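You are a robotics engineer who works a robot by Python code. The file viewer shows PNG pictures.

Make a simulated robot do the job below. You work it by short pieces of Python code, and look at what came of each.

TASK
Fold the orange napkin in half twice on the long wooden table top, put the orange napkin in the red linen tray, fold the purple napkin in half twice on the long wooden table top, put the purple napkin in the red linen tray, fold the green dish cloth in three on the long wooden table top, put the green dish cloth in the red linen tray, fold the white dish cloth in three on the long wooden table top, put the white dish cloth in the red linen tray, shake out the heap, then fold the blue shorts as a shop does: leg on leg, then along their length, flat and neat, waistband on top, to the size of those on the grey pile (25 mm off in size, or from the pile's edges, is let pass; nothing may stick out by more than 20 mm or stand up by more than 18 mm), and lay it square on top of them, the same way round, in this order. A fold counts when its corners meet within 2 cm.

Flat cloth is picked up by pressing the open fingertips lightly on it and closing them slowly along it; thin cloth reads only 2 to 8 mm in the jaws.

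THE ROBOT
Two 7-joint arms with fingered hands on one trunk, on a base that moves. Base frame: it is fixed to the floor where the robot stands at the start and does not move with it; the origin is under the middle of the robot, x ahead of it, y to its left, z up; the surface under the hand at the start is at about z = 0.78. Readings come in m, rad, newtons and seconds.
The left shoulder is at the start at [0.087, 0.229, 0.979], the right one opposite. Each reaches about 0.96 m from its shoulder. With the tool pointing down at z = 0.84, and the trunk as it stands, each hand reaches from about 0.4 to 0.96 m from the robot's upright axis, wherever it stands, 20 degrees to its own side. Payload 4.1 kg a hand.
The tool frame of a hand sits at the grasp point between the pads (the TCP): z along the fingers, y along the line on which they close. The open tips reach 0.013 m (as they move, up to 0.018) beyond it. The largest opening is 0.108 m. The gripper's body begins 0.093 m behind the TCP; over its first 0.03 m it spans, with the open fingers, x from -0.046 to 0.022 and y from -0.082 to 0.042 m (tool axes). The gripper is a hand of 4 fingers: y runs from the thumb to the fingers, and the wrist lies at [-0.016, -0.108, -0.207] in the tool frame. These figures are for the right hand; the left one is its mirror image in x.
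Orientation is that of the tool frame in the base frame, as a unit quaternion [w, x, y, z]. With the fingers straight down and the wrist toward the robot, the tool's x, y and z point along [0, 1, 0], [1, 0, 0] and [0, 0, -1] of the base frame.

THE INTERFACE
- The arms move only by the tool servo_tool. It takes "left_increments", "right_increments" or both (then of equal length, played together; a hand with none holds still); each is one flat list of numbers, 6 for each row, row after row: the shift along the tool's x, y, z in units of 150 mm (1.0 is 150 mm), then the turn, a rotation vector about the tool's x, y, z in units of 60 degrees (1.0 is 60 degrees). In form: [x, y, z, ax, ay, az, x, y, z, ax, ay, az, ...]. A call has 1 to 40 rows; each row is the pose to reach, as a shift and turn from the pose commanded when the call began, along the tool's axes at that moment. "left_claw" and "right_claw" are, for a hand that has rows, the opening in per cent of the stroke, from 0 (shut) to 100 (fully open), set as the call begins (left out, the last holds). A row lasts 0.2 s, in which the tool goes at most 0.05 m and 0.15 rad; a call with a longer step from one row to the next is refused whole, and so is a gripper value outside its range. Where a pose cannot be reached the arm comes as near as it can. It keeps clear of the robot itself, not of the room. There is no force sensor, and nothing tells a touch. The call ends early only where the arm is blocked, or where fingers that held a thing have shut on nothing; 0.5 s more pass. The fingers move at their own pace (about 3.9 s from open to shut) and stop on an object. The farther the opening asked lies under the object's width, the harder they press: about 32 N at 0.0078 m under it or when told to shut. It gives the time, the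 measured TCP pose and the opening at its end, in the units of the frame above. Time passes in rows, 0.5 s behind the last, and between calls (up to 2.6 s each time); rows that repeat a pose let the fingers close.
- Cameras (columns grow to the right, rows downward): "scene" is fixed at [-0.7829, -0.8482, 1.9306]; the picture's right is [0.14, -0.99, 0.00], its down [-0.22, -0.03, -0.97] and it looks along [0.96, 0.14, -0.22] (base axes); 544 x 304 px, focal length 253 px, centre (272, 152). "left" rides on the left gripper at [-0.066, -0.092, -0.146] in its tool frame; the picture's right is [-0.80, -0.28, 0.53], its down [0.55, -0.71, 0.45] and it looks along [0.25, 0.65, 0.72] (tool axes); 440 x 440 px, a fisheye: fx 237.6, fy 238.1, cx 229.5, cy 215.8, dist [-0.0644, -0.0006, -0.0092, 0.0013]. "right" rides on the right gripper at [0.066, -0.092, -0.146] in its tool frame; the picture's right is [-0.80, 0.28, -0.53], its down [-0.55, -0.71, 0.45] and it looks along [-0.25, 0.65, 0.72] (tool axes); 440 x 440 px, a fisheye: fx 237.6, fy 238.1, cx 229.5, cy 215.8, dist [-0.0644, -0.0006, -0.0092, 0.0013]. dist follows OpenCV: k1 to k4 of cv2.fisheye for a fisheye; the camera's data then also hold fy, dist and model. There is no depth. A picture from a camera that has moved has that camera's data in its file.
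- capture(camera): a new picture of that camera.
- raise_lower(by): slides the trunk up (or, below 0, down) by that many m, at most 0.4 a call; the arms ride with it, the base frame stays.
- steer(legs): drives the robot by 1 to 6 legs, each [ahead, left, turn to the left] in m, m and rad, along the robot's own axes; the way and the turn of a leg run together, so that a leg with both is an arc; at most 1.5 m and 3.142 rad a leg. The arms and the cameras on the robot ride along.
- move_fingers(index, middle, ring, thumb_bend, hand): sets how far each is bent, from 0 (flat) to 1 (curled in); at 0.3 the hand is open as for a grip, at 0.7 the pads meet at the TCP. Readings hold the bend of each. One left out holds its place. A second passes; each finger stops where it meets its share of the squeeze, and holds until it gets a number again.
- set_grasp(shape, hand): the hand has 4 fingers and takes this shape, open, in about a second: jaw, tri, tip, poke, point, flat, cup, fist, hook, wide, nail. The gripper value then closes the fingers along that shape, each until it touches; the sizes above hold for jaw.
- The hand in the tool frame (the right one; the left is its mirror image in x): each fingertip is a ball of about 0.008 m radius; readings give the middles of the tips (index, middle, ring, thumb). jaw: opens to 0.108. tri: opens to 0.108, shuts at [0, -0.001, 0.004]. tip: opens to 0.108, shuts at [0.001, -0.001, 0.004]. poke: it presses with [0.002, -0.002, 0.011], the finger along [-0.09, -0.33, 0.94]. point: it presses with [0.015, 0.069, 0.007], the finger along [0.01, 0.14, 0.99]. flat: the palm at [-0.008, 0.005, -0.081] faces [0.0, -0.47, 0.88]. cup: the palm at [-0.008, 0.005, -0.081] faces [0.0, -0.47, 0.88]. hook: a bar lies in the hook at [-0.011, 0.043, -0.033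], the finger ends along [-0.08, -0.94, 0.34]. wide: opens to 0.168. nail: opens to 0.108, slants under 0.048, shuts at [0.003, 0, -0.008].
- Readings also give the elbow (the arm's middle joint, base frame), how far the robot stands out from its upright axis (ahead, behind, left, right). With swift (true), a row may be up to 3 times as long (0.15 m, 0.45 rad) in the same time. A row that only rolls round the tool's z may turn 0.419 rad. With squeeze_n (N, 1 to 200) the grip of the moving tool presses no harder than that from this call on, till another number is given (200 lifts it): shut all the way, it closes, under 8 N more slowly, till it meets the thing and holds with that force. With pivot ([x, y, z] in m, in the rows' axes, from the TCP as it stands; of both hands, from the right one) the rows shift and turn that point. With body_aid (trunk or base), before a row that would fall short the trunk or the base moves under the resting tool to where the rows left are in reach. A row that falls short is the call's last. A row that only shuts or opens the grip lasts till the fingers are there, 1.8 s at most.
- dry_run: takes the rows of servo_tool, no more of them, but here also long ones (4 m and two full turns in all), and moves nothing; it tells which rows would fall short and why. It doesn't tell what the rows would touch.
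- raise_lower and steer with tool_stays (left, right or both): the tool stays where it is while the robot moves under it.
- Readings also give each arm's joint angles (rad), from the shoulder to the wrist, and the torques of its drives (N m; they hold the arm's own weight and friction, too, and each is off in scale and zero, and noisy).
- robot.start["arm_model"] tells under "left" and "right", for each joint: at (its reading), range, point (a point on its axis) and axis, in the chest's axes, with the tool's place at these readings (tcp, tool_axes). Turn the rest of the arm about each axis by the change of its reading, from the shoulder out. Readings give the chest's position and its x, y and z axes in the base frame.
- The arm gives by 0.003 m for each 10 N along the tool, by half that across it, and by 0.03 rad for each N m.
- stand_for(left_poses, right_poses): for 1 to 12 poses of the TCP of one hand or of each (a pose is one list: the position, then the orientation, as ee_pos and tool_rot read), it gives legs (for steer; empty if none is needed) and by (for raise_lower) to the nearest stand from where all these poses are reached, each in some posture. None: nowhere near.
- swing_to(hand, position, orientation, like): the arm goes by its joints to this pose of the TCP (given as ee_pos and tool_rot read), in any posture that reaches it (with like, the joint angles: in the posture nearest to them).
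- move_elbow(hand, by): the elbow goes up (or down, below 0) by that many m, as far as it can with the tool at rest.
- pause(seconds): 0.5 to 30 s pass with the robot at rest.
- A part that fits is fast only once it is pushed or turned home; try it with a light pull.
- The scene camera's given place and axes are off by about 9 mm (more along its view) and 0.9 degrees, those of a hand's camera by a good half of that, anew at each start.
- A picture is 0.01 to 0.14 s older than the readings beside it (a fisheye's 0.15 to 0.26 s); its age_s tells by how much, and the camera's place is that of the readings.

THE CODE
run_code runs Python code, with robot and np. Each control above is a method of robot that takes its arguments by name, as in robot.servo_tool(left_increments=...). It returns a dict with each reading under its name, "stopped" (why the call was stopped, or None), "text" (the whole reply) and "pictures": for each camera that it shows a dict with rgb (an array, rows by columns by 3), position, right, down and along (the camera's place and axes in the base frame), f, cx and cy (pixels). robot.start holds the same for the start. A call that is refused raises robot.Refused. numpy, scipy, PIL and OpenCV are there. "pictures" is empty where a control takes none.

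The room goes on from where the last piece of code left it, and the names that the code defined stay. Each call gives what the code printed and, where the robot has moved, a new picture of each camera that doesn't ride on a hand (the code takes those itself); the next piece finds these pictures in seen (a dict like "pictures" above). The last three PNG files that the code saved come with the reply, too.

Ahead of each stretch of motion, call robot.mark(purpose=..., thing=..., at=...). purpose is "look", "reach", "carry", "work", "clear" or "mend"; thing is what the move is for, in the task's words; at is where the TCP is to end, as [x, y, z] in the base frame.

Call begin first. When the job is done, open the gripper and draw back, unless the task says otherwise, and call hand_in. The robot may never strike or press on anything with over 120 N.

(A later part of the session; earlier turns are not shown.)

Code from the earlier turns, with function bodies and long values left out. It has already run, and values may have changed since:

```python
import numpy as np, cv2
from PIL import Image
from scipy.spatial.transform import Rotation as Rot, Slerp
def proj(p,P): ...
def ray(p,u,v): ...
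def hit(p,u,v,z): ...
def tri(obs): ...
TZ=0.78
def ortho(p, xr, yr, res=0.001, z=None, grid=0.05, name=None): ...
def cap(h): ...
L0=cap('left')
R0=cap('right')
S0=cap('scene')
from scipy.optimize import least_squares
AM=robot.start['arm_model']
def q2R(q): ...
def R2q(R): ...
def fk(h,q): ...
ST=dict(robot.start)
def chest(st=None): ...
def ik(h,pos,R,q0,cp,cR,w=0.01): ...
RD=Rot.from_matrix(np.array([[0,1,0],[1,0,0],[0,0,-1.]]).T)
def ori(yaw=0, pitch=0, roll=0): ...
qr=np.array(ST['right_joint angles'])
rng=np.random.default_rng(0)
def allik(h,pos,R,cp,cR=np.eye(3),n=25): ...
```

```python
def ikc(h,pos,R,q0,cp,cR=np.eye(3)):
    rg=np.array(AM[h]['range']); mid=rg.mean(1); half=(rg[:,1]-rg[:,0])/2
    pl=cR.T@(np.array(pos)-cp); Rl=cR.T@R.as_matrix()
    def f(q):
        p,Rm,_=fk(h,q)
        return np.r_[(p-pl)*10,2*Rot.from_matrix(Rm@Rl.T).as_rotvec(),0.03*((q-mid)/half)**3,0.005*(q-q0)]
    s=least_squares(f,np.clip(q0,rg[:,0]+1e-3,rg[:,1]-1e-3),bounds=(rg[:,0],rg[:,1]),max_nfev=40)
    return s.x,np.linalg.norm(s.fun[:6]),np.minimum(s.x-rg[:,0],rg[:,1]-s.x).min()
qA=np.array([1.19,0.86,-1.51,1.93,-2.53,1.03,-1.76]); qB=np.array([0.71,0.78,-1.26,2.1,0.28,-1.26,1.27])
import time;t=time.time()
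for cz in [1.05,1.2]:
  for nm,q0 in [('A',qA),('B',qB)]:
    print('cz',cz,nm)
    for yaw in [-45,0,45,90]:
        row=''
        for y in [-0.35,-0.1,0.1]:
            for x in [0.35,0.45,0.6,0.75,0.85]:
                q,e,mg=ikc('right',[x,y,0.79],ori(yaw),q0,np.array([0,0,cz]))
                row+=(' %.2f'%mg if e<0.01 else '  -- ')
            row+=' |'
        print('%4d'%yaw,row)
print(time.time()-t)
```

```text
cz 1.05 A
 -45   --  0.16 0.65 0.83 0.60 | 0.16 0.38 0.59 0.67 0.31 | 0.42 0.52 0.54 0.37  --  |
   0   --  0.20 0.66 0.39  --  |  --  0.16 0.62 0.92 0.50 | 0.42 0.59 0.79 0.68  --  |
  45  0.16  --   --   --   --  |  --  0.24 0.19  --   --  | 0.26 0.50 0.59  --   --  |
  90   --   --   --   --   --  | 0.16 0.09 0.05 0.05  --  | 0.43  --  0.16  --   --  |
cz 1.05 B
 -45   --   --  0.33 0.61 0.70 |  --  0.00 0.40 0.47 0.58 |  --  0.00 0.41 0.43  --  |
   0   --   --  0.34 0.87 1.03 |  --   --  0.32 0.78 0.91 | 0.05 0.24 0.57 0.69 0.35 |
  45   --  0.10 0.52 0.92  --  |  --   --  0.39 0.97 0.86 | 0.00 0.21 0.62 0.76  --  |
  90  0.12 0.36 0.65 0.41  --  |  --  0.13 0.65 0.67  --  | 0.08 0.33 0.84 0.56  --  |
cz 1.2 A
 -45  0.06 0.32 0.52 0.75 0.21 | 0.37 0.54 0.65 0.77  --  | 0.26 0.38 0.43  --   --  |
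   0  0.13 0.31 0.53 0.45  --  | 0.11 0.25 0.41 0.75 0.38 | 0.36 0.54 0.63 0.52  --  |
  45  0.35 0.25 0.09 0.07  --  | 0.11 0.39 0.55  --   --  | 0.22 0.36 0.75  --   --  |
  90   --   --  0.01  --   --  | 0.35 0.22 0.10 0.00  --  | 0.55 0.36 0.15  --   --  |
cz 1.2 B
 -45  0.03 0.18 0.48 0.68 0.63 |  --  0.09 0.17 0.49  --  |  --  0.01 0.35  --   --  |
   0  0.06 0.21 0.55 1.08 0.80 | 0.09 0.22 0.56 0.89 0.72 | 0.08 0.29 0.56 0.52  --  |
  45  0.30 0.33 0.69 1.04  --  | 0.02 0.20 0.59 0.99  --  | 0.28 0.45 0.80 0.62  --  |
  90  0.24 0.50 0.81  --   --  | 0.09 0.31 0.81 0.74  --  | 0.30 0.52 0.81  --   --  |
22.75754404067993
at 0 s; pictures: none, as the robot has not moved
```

```python
from scipy.interpolate import PchipInterpolator, CubicSpline
CMD={}; PICS=[]
def upd(r):
    global ST
    ST={**ST,**{k:v for k,v in r.items() if k!='pictures'}}
    if r.get('stopped'): print('STOPPED:',r['stopped'])
    return r
def sync(h=None):
    for k in ([h] if h else ['left','right']):
        CMD[k]=(np.array(ST[k+'_ee_pos'],float),q2R(ST[k+'_tool_rot']))
def show(hs=('left','right')):
    for h in hs:
        e=np.array(ST[h+'_ee_pos'])-CMD[h][0]; er=(q2R(ST[h+'_tool_rot'])*CMD[h][1].inv()).as_rotvec()
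        print(h,'pos',ST[h+'_ee_pos'],'err',np.round(e,4),np.round(er,3),'w',ST[h+'_grip_width'],'q',np.round(ST[h+'_joint angles'],2),'el',ST[h+'_elbow'])
def mkrows(h,poses):
    p0,R0_=CMD[h]; out=[]
    for p,R in poses:
        out+=list(R0_.inv().apply(np.array(p)-p0)/0.15)+list((R0_.inv()*R).as_rotvec()/np.radians(60))
    return [float(x) for x in out]
def curve(h,wps,v=0.035,w=0.11,start=None):
    P=[start or CMD[h]]
    for a in wps:
        if isinstance(a,tuple) and isinstance(a[1],Rot): P.append((np.array(a[0],float),a[1]))
        else: P.append((np.array(a,float),P[-1][1]))
    c=[0]
    for a,b in zip(P[:-1],P[1:]):
        c.append(c[-1]+max(np.linalg.norm(b[0]-a[0])/v,(a[1].inv()*b[1]).magnitude()/w,1e-3))
    c=np.array(c); f=PchipInterpolator(c,np.array([p for p,_ in P])); s=Slerp(c,Rot.concatenate([R for _,R in P]))
    return c[-1],(lambda u:(f(u*c[-1]),s(min(u*c[-1],c[-1]))))
def ease(n):
    k=np.arange(n)+0.5; wv=np.minimum(1,np.minimum(k+0.5,n-k+0.5)/2.5); u=np.cumsum(wv); return u/u[-1]
def plan(left=None,right=None,v=0.035,w=0.11,n=None):
    cs={h:curve(h,x,v,w) for h,x in [('left',left),('right',right)] if x is not None}
    n=n or int(np.ceil(max(c[0] for c in cs.values())+1.6))
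    while True:
        out={h:[c[1](u) for u in ease(n)] for h,c in cs.items()}
        ok=True
        for h,ps in out.items():
            q=[CMD[h]]+ps
            if max(np.linalg.norm(b[0]-a[0]) for a,b in zip(q[:-1],q[1:]))>0.049 or max((a[1].inv()*b[1]).magnitude() for a,b in zip(q[:-1],q[1:]))>0.147: ok=False
        if ok: return out
        n+=1
def play(ps,lc=None,rc=None,**kw):
    n=len(next(iter(ps.values()))); r=None
    for i in range(0,n,40):
        a={}
        for h in ps: a[h+'_increments']=mkrows(h,ps[h][i:i+40])
        if lc is not None: a['left_claw']=lc
        if rc is not None: a['right_claw']=rc
        r=upd(robot.servo_tool(**a,**kw))
        if r.get('stopped'):
            for h in ps: sync(h)
            print(r['text'][:600]); return r
        for h in ps: CMD[h]=ps[h][i:i+40][-1]
    return r
def dry(ps):
    r=robot.dry_run(**{h+'_increments':mkrows(h,ps[h][:40]) for h in ps}); print(r['text'][:700]); return r
def go(left=None,right=None,lc=None,rc=None,v=0.035,w=0.11,n=None,**kw):
    return play(plan(left,right,v,w,n),lc,rc,**kw)
def snap(hs=('left','right'),save=True):
    o=[]
    for h in hs:
        r=robot.capture(camera=h); p=r['pictures'][h]; p['hand']=h
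        p['tcp']=np.array(ST[h+'_ee_pos']); p['R']=q2R(ST[h+'_tool_rot']); p['tips']=np.array(ST[h+'_fingertips'])
        PICS.append(p); o.append(p)
    if save: Image.fromarray(np.hstack([cv2.resize(p['rgb'],(880,880),interpolation=cv2.INTER_CUBIC) for p in o])).save('cams.png')
    return o
sync(); snap(save=False)
robot.mark(purpose='reach',thing='orange napkin',at=[0.56,-0.2,0.92])
r=upd(robot.raise_lower(by=0.22))
r=upd(robot.steer(legs=[[0.02,-0.35,0.0]]))
print(r['text']); sync(); a,b=snap()
```

```text
t: 6.4
left_ee_pos: [0.5738, -0.4452, 1.349]
left_tool_rot: [-0.001, 0.706, 0.708, 0.0]
left_grip_width: 0.1074
left_shape: jaw
left_bend: [0.3, 0.3, 0.3, 0.3]
left_fingertips: [[-0.0088, 0.0603, 0.0043], [0.0108, 0.0607, 0.0041], [0.0279, 0.0615, -0.0005], [0.0077, -0.0615, 0.0016]]
left_joint angles: [2.234, 0.583, -1.218, 1.196, -1.56, 1.707, -2.032]
left_joint torques: [19.95, 7.7, 7.36, -3.24, 0.08, -0.36, 0.22]
left_elbow: [0.396, -0.119, 1.452]
right_ee_pos: [0.4797, -0.8445, 1.199]
right_tool_rot: [-0.001, 0.707, 0.707, -0.001]
right_grip_width: 0.1078
right_shape: jaw
right_bend: [0.3, 0.3, 0.3, 0.3]
right_fingertips: [[0.0101, 0.0607, 0.0042], [-0.01, 0.062, 0.0035], [-0.0272, 0.0622, -0.001], [-0.0071, -0.0612, 0.0017]]
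right_joint angles: [-0.129, 1.665, 0.782, 2.154, 1.651, -1.527, 0.618]
right_joint torques: [9.33, 16.76, 9.06, 0.02, -1.93, 0.61, -0.01]
right_elbow: [0.101, -0.97, 1.222]
trunk travel left (down, up): [-0.673, 0.267]
robot x, y, heading: [0.0193, -0.3516, 0.002]
stands out: [0.64, 0.29, 0.31, 0.7]
chest position: [0.0225, -0.3537, 1.1659]
chest axes: [[1.0, 0.0002, -0.003], [-0.0002, 1.0, 0.0019], [0.003, -0.0019, 1.0]]
at 6 s; pictures: scene, cams.png
```

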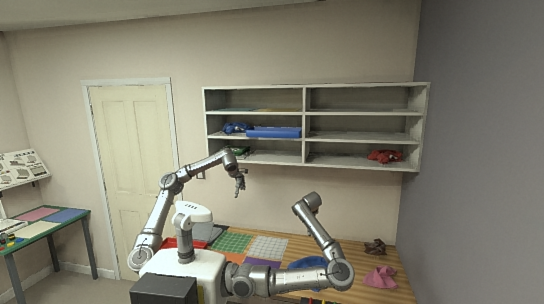

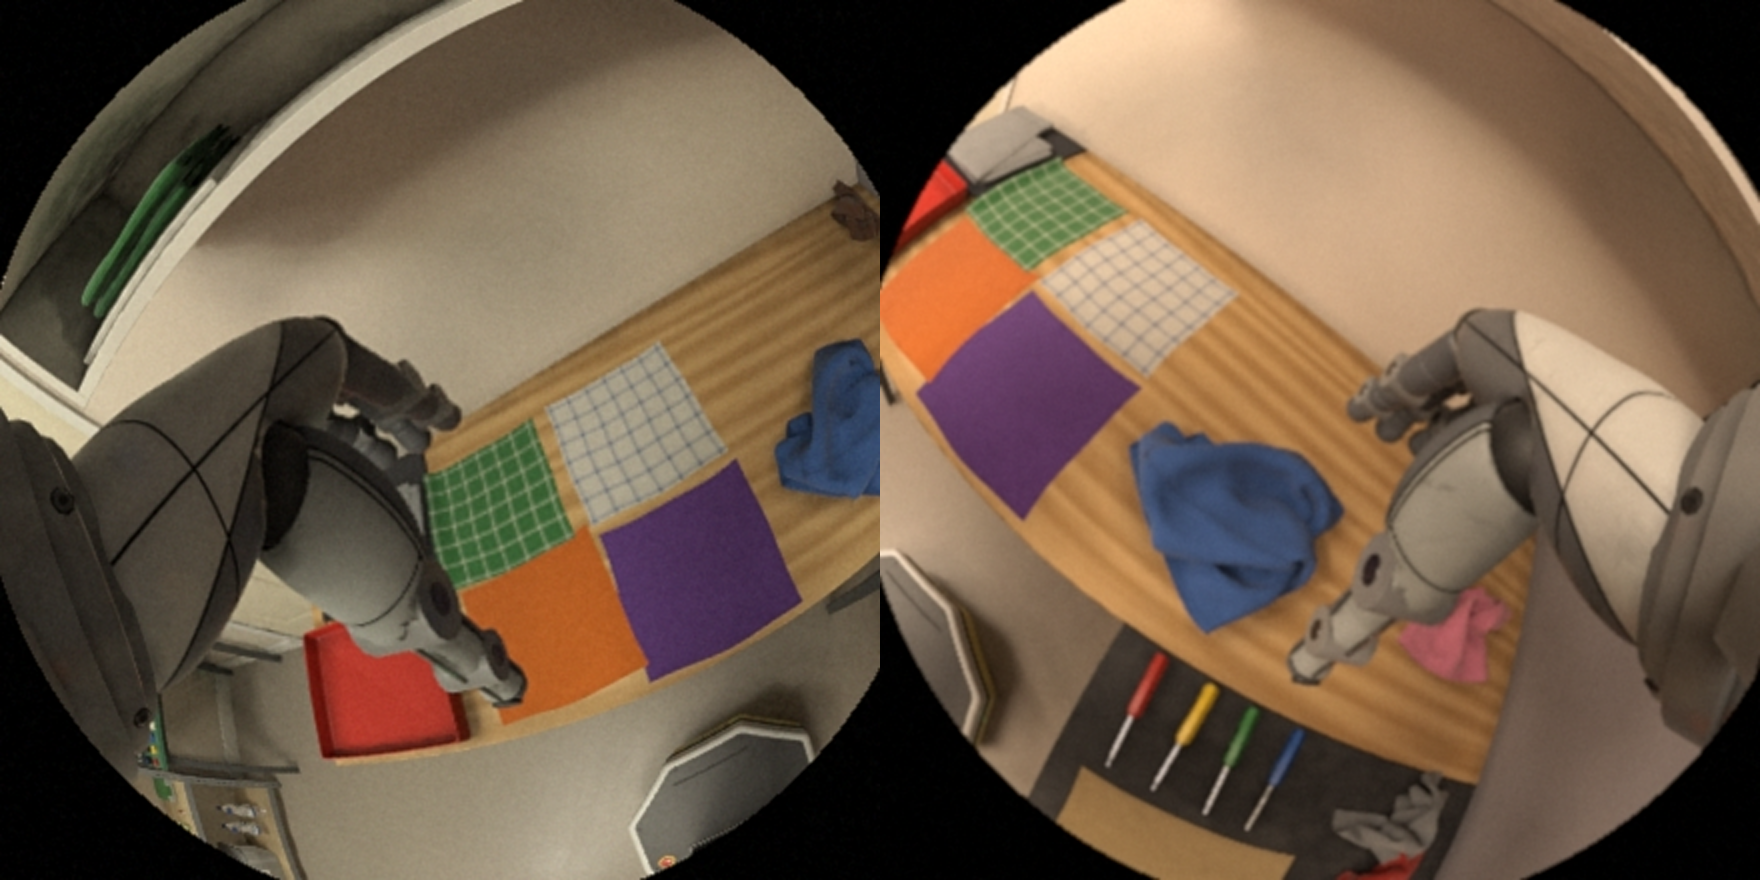

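```python
cp,cR=chest()
tl=[0.565,-0.165,0.93]; tr=[0.56,-0.385,0.93]
qL,e,m=ikc('left',tl,ori(0),qB,cp,cR); print(qL,e,m,cp+fk('left',qL)[2][3])
qR,e,m=ikc('right',tr,ori(0),qB,cp,cR); print(qR,e,m,cp+fk('right',qR)[2][3])
robot.mark(purpose='reach',thing='orange napkin',at=tl)
try:
    r=upd(robot.swing_to(hand='left',position=tl,orientation=R2q(ori(0)),like=[float(x) for x in qL])); sync('left'); print(r['t'])
    r=upd(robot.swing_to(hand='right',position=tr,orientation=R2q(ori(0)),like=[float(x) for x in qR])); sync('right'); print(r['t'])
except robot.Refused as e: print('refused',e)
show(); a,b=snap()
```

```text
[ 1.164   1.1823 -1.37    2.4423  0.6748 -1.3945  1.6391] 0.0006744550588891956 0.07096298451529792 [0.3574 0.177  1.1646]
[ 1.3361  0.7546 -1.4401  2.3226  0.7335 -1.6289  1.864 ] 0.000639017554063084 0.19071487580352553 [ 0.4598 -0.7431  1.1501]
11.1
15.2
left pos [0.565, -0.1637, 0.9298] err [0.0002 0.0012 0.0003] [0. 0. 0.] w 0.1078 q [ 1.12  1.18 -1.32  2.46  0.67 -1.43  1.62] el [0.354, 0.179, 1.155]
right pos [0.5604, -0.3851, 0.9302] err [0. 0. 0.] [0. 0. 0.] w 0.1078 q [ 1.3   0.74 -1.4   2.33  0.73 -1.67  1.84] el [0.458, -0.743, 1.136]
at 15 s; pictures: scene, cams.png
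```

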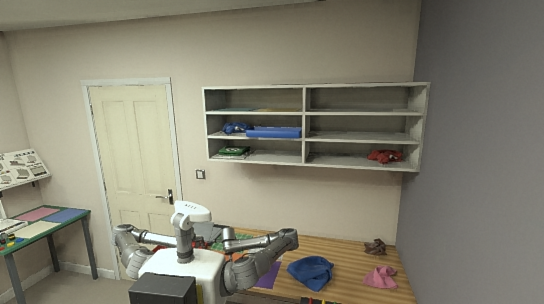

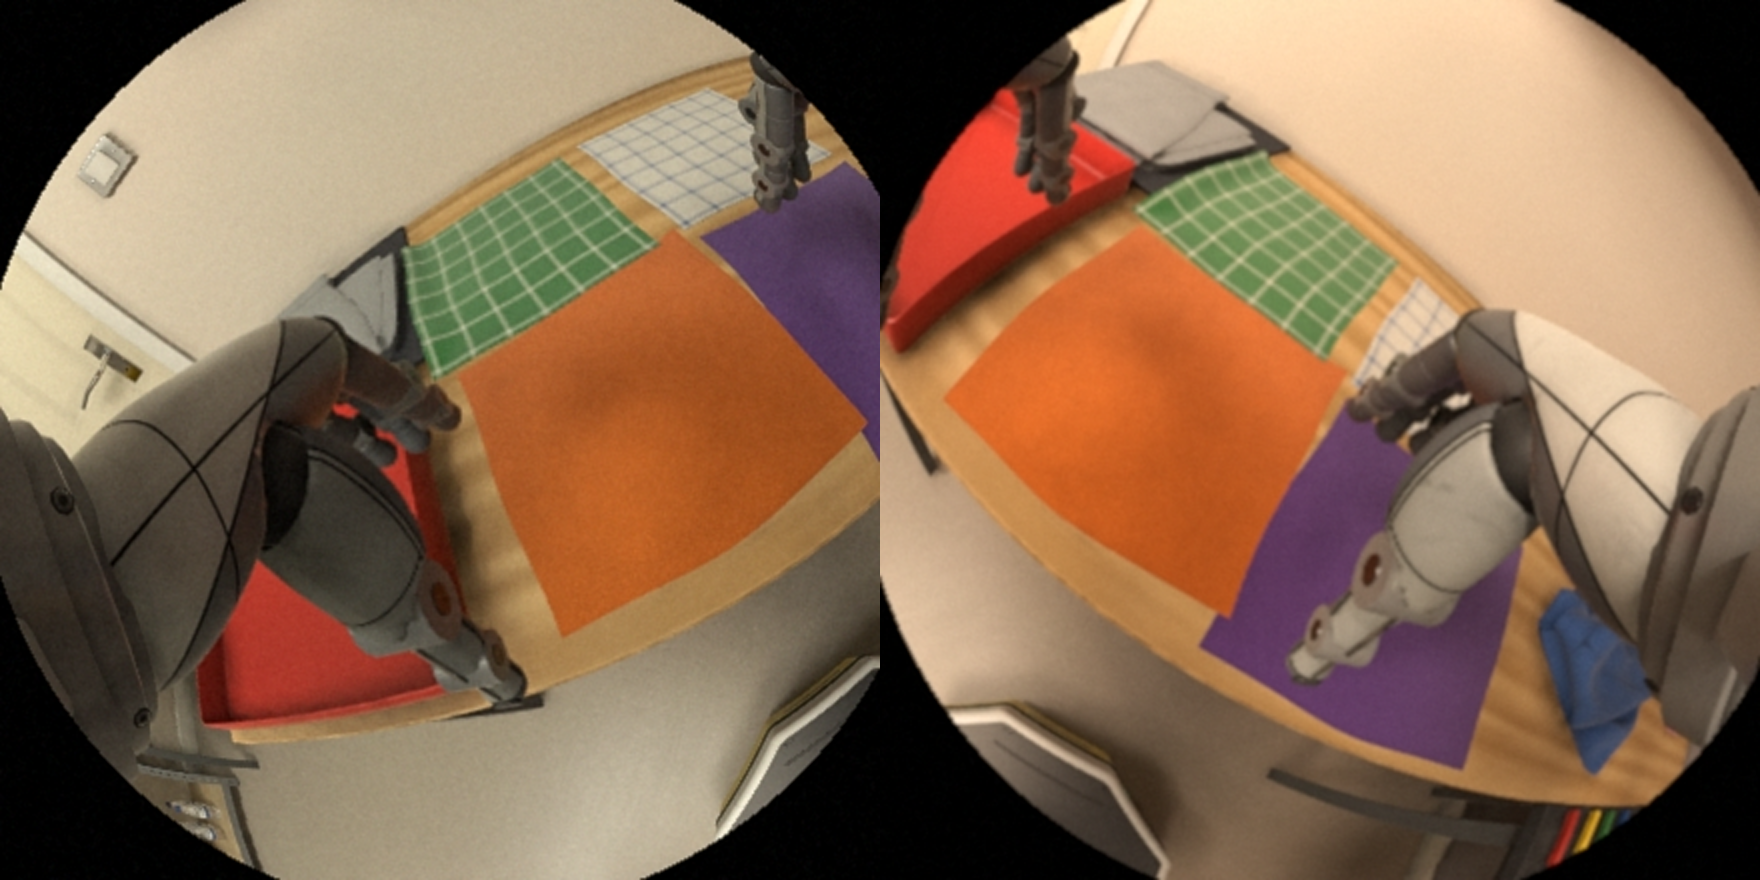

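```python
CAL={'left':np.zeros(6),'right':np.zeros(6)}
def fix(p,c=None):
    c=CAL[p['hand']] if c is None else c
    A=np.array([p['right'],p['down'],p['along']]).T
    U,_,Vt=np.linalg.svd(A); A=U@Vt
    A2=A@Rot.from_rotvec(c[3:]).as_matrix()
    q=dict(p); q['position']=p['position']+A@c[:3]; q['right'],q['down'],q['along']=A2.T
    return q
xr=(0.45,1.15); yr=(-0.8,-0.05); res=0.001
def feat(im):
    g=cv2.GaussianBlur(im.astype(np.float32),(0,0),2.0)
    return np.log(g+10)
def collect(pics,pts,half=22,srch=14,thr=0.85,ref=None):
    O=[feat(ortho(fix(p),xr,yr,res,grid=0)) for p in pics]; obs=[]
    for j,(x,y) in enumerate(pts):
        r=int(round((xr[1]-x)/res)); c=int(round((yr[1]-y)/res))
        T=O[ref][r-half:r+half+1,c-half:c+half+1]
        for i,p in enumerate(pics):
            W=O[i][r-half-srch:r+half+srch+1,c-half-srch:c+half+srch+1]
            if W.shape[:2]!=(2*(half+srch)+1,)*2: continue
            M=cv2.matchTemplate(W,T,cv2.TM_CCOEFF_NORMED); _,mx,_,l=cv2.minMaxLoc(M)
            if mx<thr or min(l)==0 or max(l)==2*srch: continue
            sub=lambda a,b,c_:0.5*(a-c_)/(a-2*b+c_)
            dc=l[0]-srch+sub(*M[l[1],l[0]-1:l[0]+2]); dr=l[1]-srch+sub(*M[l[1]-1:l[1]+2,l[0]])
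            X=np.array([xr[1]-(r+dr)*res,yr[1]-(c+dc)*res,TZ])
            obs.append((i,j,proj(fix(p),X)))
    return obs
O=ortho(fix(PICS[2]),xr,yr,res,grid=0)
g=cv2.GaussianBlur(cv2.cvtColor(O,cv2.COLOR_RGB2GRAY),(0,0),2)
mask=np.zeros_like(g); mask[70:380,150:680]=255
pts=cv2.goodFeaturesToTrack(g,120,0.03,22,mask=mask,blockSize=9)[:,0]
pts=[(xr[1]-r*res,yr[1]-c*res) for c,r in pts]+[(0.545,-0.145),(0.542,-0.40),(0.515,-0.39),(0.745,-0.68),(0.495,-0.655),(0.80,-0.15)]
obs=collect(PICS,pts,ref=2,thr=0.8)
print(len(pts),np.bincount([o[0] for o in obs]))
def bundle(pics,pts,obs):
    I=np.array([o[0] for o in obs]);J=np.array([o[1] for o in obs]);UV=np.array([o[2] for o in obs])
    def f(x):
        c={'left':x[:6],'right':x[6:12]}; P=np.c_[x[13:].reshape(-1,2),np.full(len(pts),x[12])]; e=np.zeros_like(UV)
        for i,p in enumerate(pics):
            m=I==i; e[m]=proj(fix(p,c[p['hand']]),P[J[m]])-UV[m]
        pr=np.r_[x[0:3]/0.003,x[3:6]/0.006,x[6:9]/0.003,x[9:12]/0.006]
        return np.r_[e.ravel()/0.5,pr,(x[13:]-np.ravel(pts))/0.1]
    s=least_squares(f,np.r_[CAL['left'],CAL['right'],TZ,np.ravel(pts)],loss='soft_l1')
    e=f(s.x)[:2*len(obs)].reshape(-1,2)*0.5
    print('rms px',[round(float(np.median(np.linalg.norm(e[I==i],axis=1))),2) for i in range(len(pics))])
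    C=np.linalg.inv(s.jac.T@s.jac); print('sd',np.sqrt(np.diag(C))[:13])
    return s.x
x=bundle(PICS,pts,obs); print(x[:13])
CAL['left']=x[:6];CAL['right']=x[6:12];TZ=x[12]
obs=collect(PICS,pts,ref=2,thr=0.8,srch=6); x=bundle(PICS,pts,obs); print(x[:13])
CAL['left']=x[:6];CAL['right']=x[6:12];TZ=x[12]
def both(ps,xr,yr,res=0.0005,name='o.png',z=None,grid=0.05):
    Image.fromarray(np.hstack([ortho(fix(p),xr,yr,res,z=z,grid=grid) for p in ps])).save(name)
both(PICS[-2:],(0.48,0.88),(-0.48,-0.08))
```

```text
112 [109  88 112 111  91  62]
rms px [0.11, 0.17, 0.15, 0.13, 0.16, 0.22]
sd [0.0024 0.0031 0.0044 0.0008 0.0009 0.0008 0.0029 0.0025 0.0044 0.0012 0.001  0.0006 0.0037]
[-0.0003 -0.0053  0.0052 -0.0096 -0.0004  0.0078 -0.001   0.0015 -0.0041 -0.0027 -0.0087  0.0007  0.7767]
rms px [0.11, 0.16, 0.14, 0.13, 0.15, 0.21]
sd [0.0024 0.0032 0.0045 0.0008 0.0009 0.0008 0.0031 0.0025 0.0045 0.0012 0.001  0.0006 0.0038]
[-0.0004 -0.0049  0.0052 -0.0096 -0.0003  0.0077 -0.0014  0.0013 -0.0042 -0.0031 -0.0088  0.0007  0.7766]
at 15 s; pictures: o.png
```

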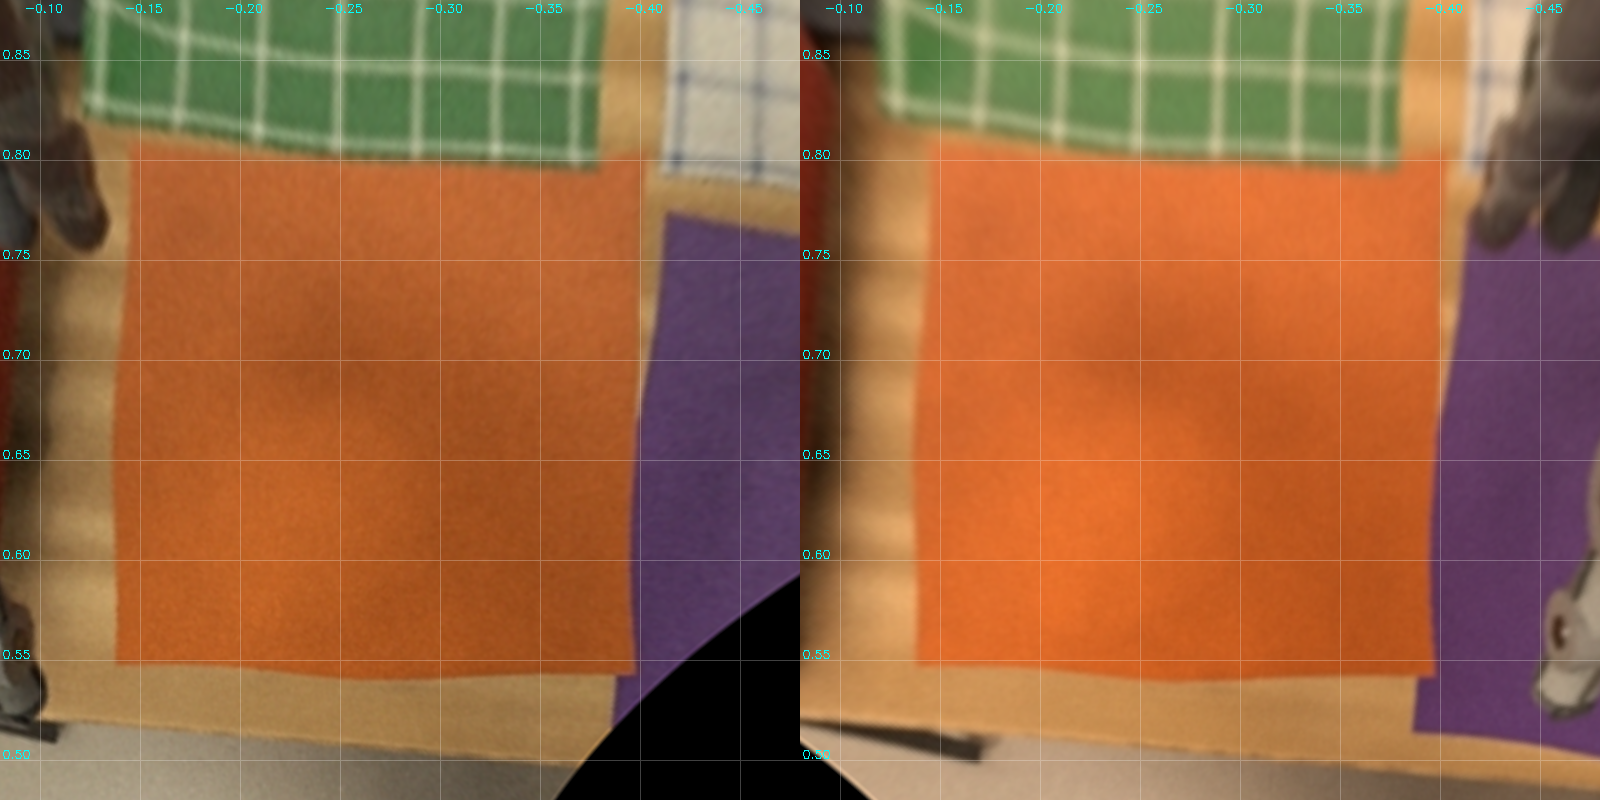

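```python
def tipsW(h): return np.array(ST[h+'_ee_pos'])+q2R(ST[h+'_tool_rot']).apply(np.array(ST[h+'_fingertips']))
def crop(p,X,half=30,s=8,rad=0.008):
    q=fix(p); uv=proj(q,X); c=np.round(uv.mean(0)).astype(int)
    im=cv2.getRectSubPix(p['rgb'],(2*half+1,2*half+1),(float(c[0]),float(c[1])))
    im=cv2.resize(im,None,fx=s,fy=s,interpolation=cv2.INTER_CUBIC)
    im=np.clip((im/255.)**0.7*255,0,255).astype(np.uint8)
    for x,u in zip(X,uv):
        d=np.linalg.norm(x-q['position']); r=rad/d*q['f']*s
        cc=(u-c+half+0.5)*s; cv2.circle(im,(int(cc[0]),int(cc[1])),int(r),(0,255,0),1)
    return im
a,b=PICS[-2:]; TL=tipsW('left');TR=tipsW('right')
Image.fromarray(np.vstack([np.hstack([crop(a,TL[:3]),crop(a,TL[3:]),crop(a,TR)]),np.hstack([crop(b,TR[:3]),crop(b,TR[3:]),crop(b,TL)])])).save('t.png')
```

```text
at 15 s; pictures: t.png
```

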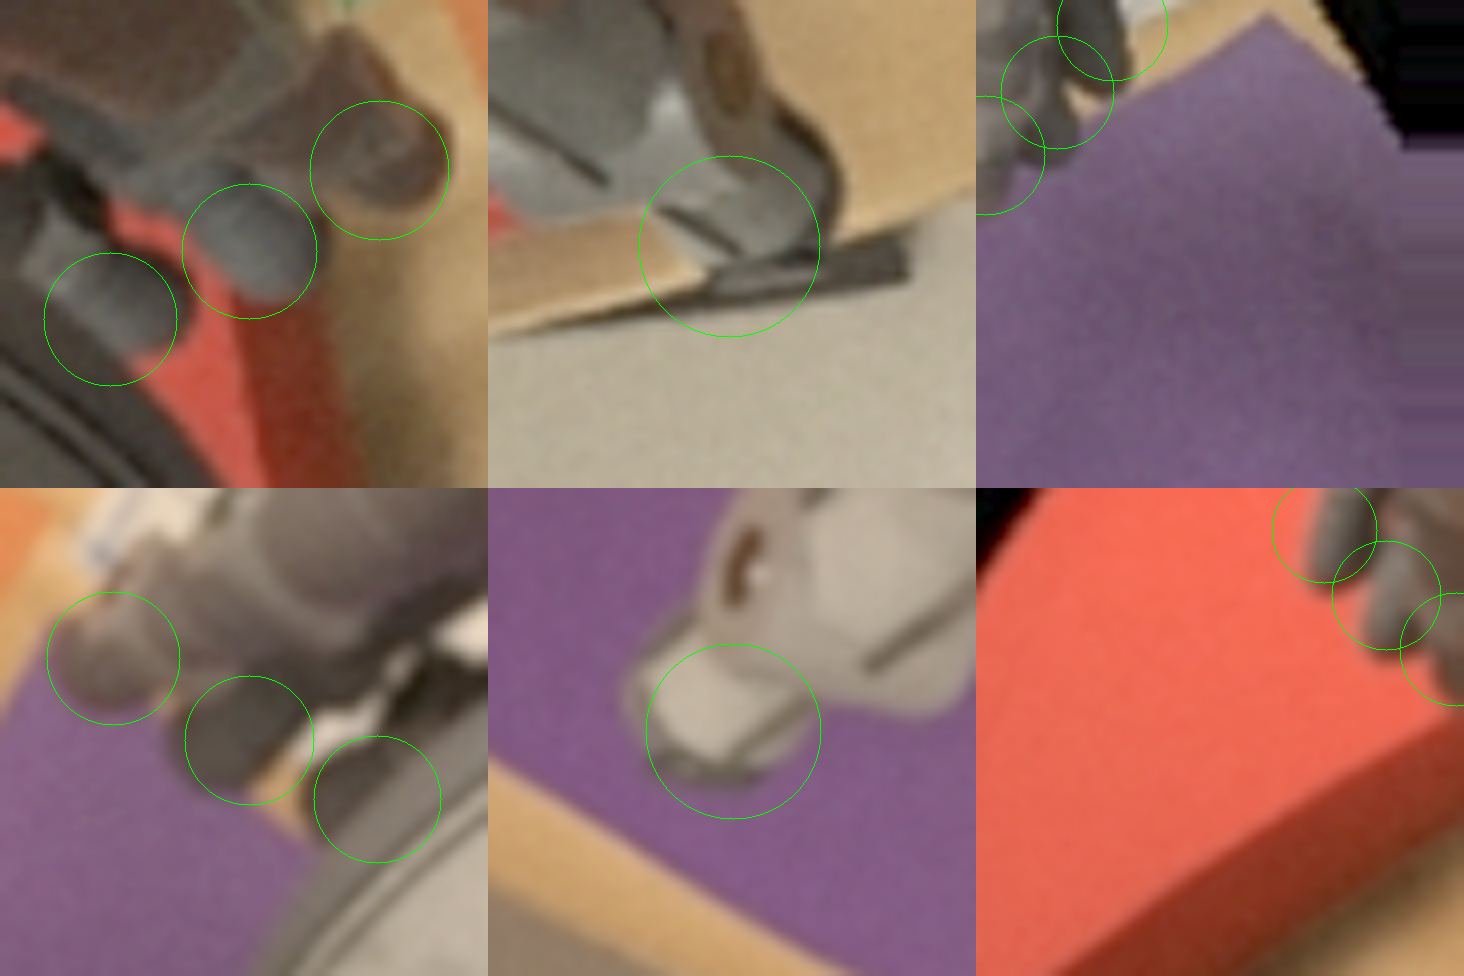

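```python
robot.mark(purpose='reach',thing='orange napkin',at=[0.578,-0.165,0.795])
ps=plan(left=[([0.578,-0.165,0.84],ori(0)),[0.578,-0.165,0.803]],right=[([0.573,-0.370,0.84],ori(0)),[0.573,-0.370,0.803]],v=0.014)
print(len(ps['left']))
r=play(ps,lc=33,rc=33)
def fing(hs=('left','right')):
    for h in hs: print(h,'w',ST[h+'_grip_width'],'bend',ST[h+'_bend'],'tips',ST[h+'_fingertips'],'tq',ST[h+'_joint torques'])
show(); fing(); a,b=snap()
```

```text
11
left pos [0.5778, -0.1647, 0.8035] err [-0.0002  0.0003  0.0005] [0.001 0.004 0.006] w 0.036 q [ 0.92  1.04 -1.43  2.25  0.37 -1.31  1.63] el [0.35, 0.164, 1.071]
right pos [0.573, -0.3696, 0.8029] err [ 0.      0.0004 -0.0001] [ 0.004 -0.001  0.003] w 0.0367 q [ 1.13  0.64 -1.57  2.12  0.44 -1.52  1.86] el [0.446, -0.725, 1.056]
left w 0.036 bend [0.57, 0.57, 0.57, 0.57] tips [[-0.0091, 0.0241, 0.0045], [0.0103, 0.0256, 0.0038], [0.027, 0.0262, -0.0005], [0.0015, -0.0263, 0.0034]] tq [18.49, 7.35, 8.53, 3.93, -1.51, -0.06, 0.15]
right w 0.0367 bend [0.57, 0.57, 0.57, 0.57] tips [[0.0081, 0.0246, 0.0047], [-0.0107, 0.0245, 0.0034], [-0.027, 0.0262, 0.0001], [-0.002, -0.0251, 0.0028]] tq [22.82, 3.96, 9.52, 8.09, -2.24, -0.31, -0.02]
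at 19 s; pictures: scene, cams.png
```

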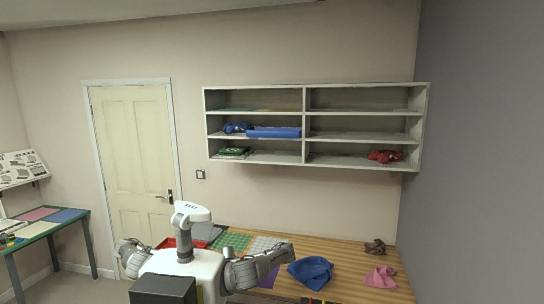

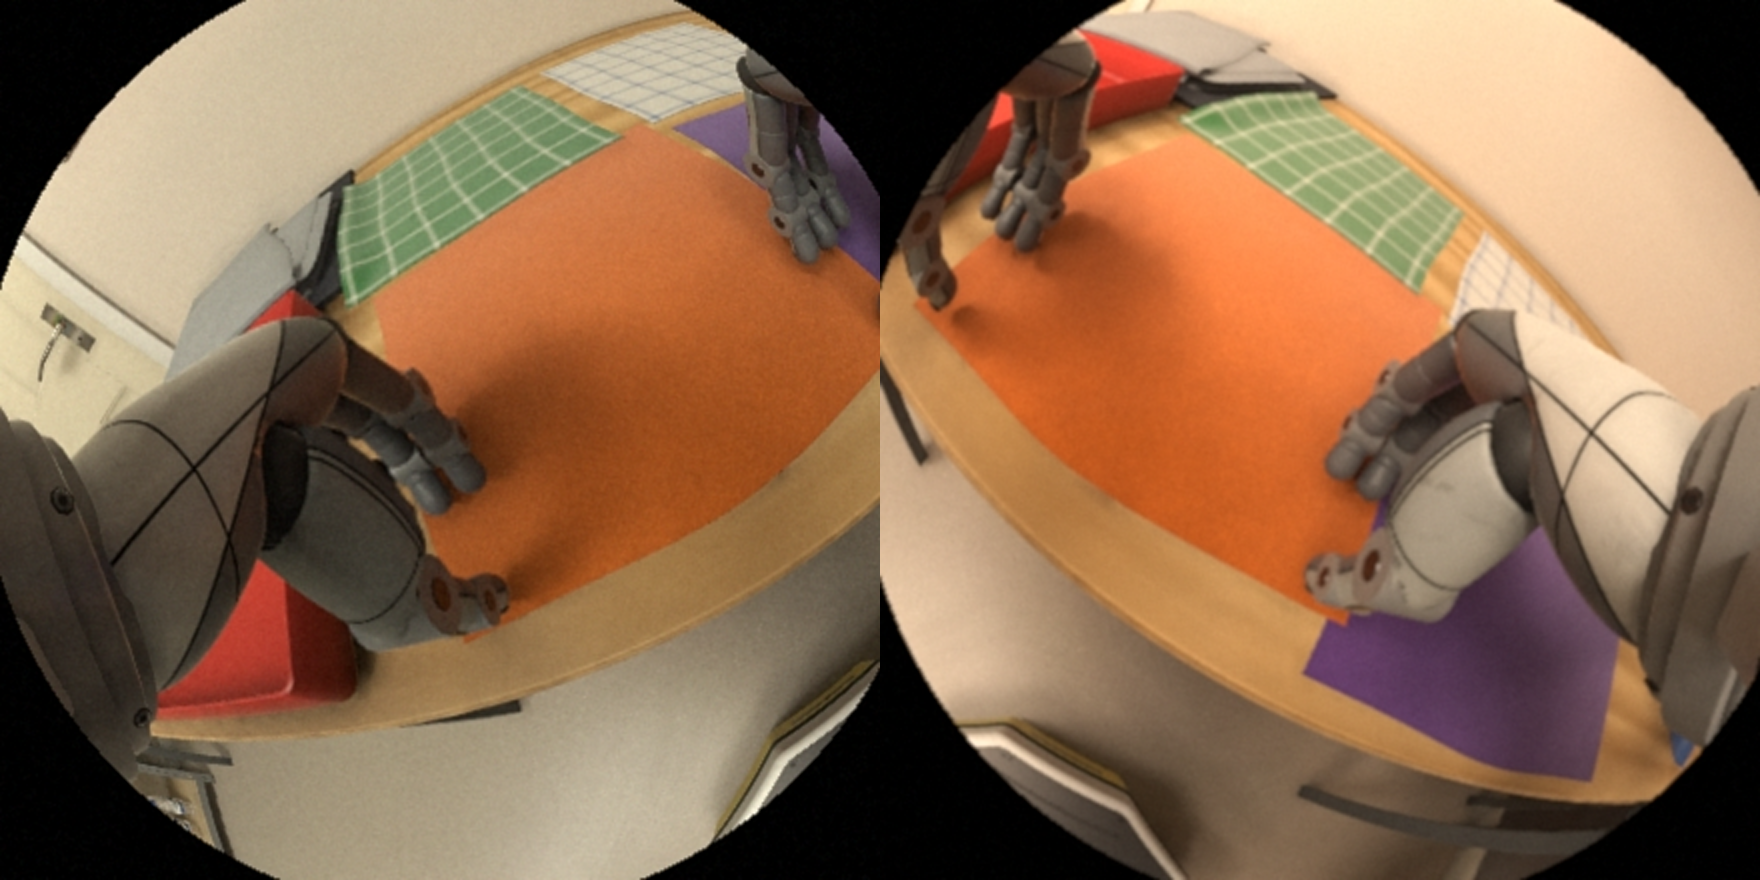

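```python
def at(h,z=None,d=(0,0,0)):
    p=CMD[h][0]+np.array(d,float)
    if z is not None: p[2]=z
    return p
for z in [0.791,0.788,0.785]:
    go(left=[at('left',z)],right=[at('right',z)],v=0.01,n=2); print(z); show(); fing()
    if min(ST[h+'_ee_pos'][2]-z for h in ['left','right'])>0.0012: break
a,b=snap()
```

```text
0.791
left pos [0.5779, -0.1657, 0.7931] err [-0.0001 -0.0007  0.0021] [0.001 0.001 0.006] w 0.0364 q [ 0.9   1.03 -1.44  2.22  0.35 -1.3   1.63] el [0.349, 0.162, 1.063]
right pos [0.5726, -0.3692, 0.7929] err [-0.0004  0.0008  0.0019] [ 0.004 -0.001  0.003] w 0.0371 q [ 1.12  0.62 -1.58  2.1   0.42 -1.51  1.85] el [0.444, -0.724, 1.049]
left w 0.0364 bend [0.57, 0.57, 0.57, 0.56] tips [[-0.0091, 0.0241, 0.0045], [0.0103, 0.0256, 0.0038], [0.027, 0.0262, -0.0005], [0.0015, -0.0263, 0.0034]] tq [16.02, 7.15, 7.45, 5.03, -0.86, 0.42, 0.1]
right w 0.0371 bend [0.57, 0.57, 0.57, 0.56] tips [[0.0081, 0.0246, 0.0047], [-0.0107, 0.0245, 0.0034], [-0.027, 0.0262, 0.0001], [-0.0021, -0.0242, 0.0027]] tq [20.62, 3.89, 8.47, 8.53, -1.31, 0.04, -0.15]
at 19 s; pictures: scene, cams.png
```

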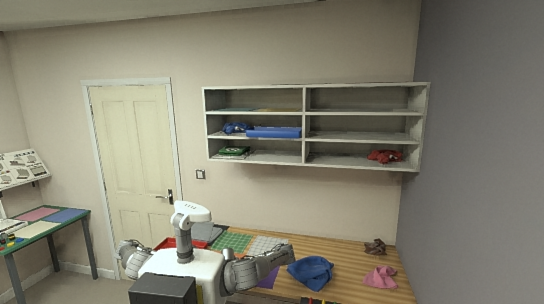

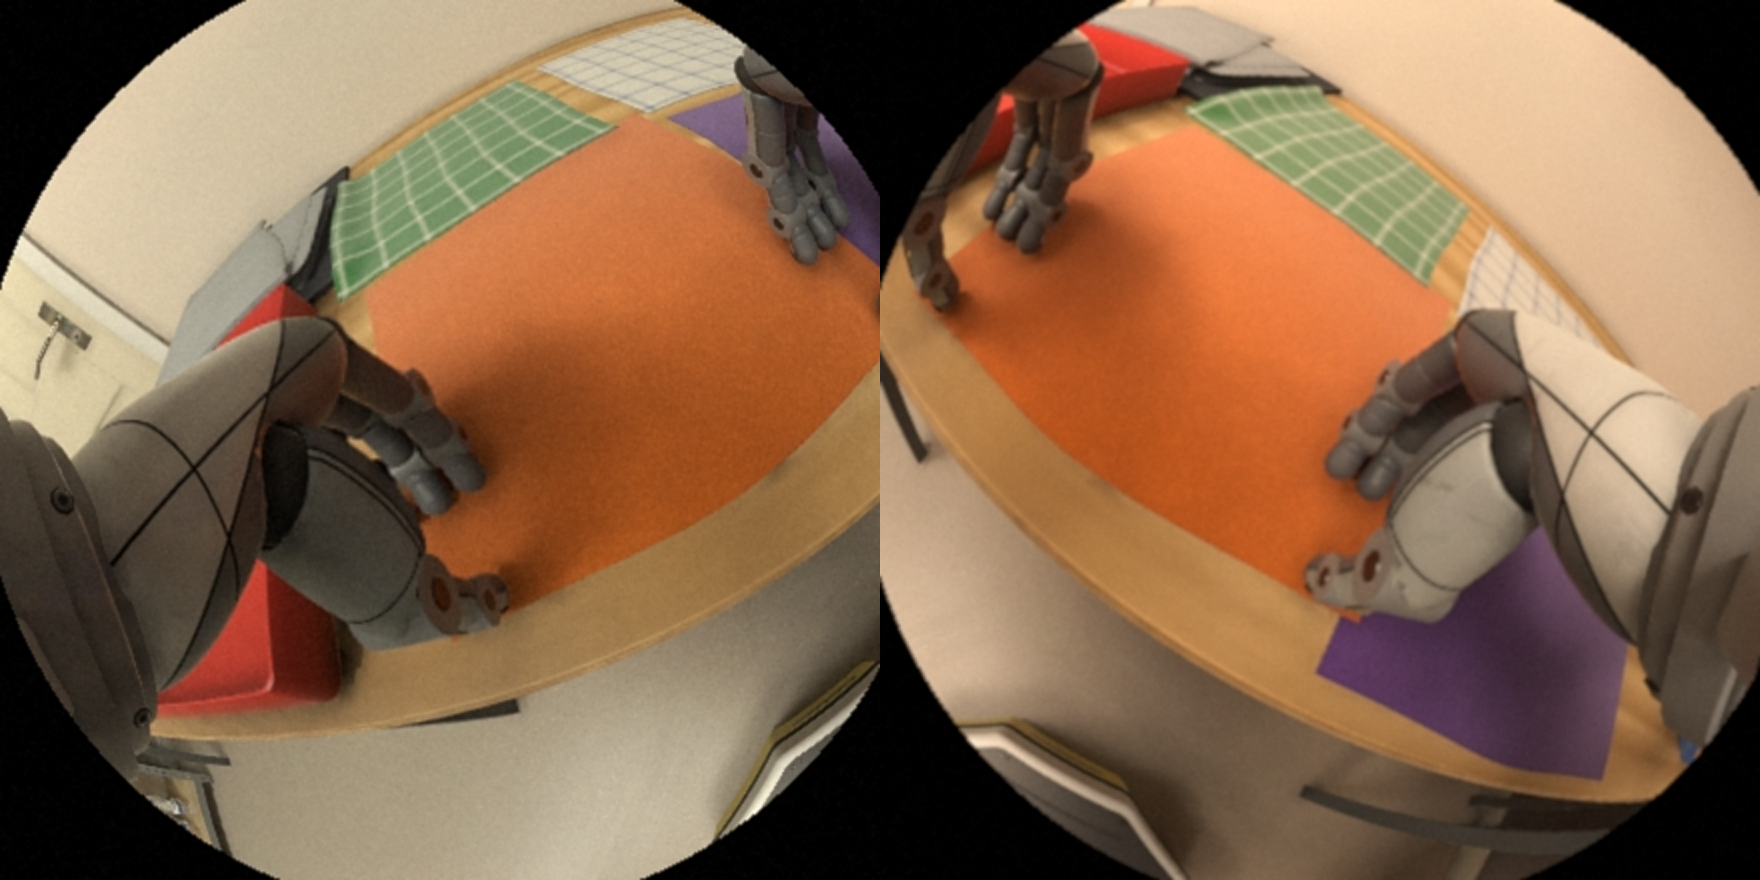

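```python
robot.mark(purpose='work',thing='orange napkin',at=[0.578,-0.165,0.79])
go(left=[at('left',0.7895)],right=[at('right',0.7895)],n=8,lc=0,rc=0); show(); fing()
a,b=snap()
def zoom(ps,name='z.png',c=None,half=70,s=6):
    ims=[]
    for p in ps:
        q=fix(p); uv=proj(q,p['tcp'] if c is None else np.array(c))
        im=cv2.getRectSubPix(p['rgb'],(2*half+1,2*half+1),(float(uv[0]),float(uv[1])))
        im=cv2.resize(im,None,fx=s,fy=s,interpolation=cv2.INTER_CUBIC)
        ims.append(np.clip((im/255.)**0.75*255,0,255).astype(np.uint8))
    Image.fromarray(np.hstack(ims)).save(name)
zoom([a,b])
```

```text
left pos [0.5777, -0.1665, 0.7936] err [-0.0003 -0.0015  0.0041] [-0.006  0.     0.003] w 0.0 q [ 0.9   1.03 -1.44  2.22  0.34 -1.29  1.63] el [0.348, 0.163, 1.063]
right pos [0.5722, -0.3689, 0.7939] err [-0.0008  0.0011  0.0044] [ 0.006 -0.003  0.003] w 0.0 q [ 1.12  0.62 -1.58  2.1   0.42 -1.51  1.85] el [0.444, -0.724, 1.049]
left w 0.0 bend [0.68, 0.71, 0.72, 0.71] tips [[-0.0092, 0.0054, 0.0046], [0.0105, 0.0021, 0.0044], [0.0273, -0.0003, -0.0006], [-0.0027, -0.0024, 0.0015]] tq [13.95, 8.61, 5.05, 2.99, -0.16, -0.46, -0.08]
right w 0.0 bend [0.7, 0.71, 0.71, 0.7] tips [[0.0082, 0.0041, 0.005], [-0.0126, 0.0019, 0.0057], [-0.0264, 0.0003, 0.0003], [0.0007, -0.0058, 0.0037]] tq [19.27, 3.95, 6.26, 6.56, -0.35, -0.33, -0.25]
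at 24 s; pictures: scene, cams.png, z.png
```

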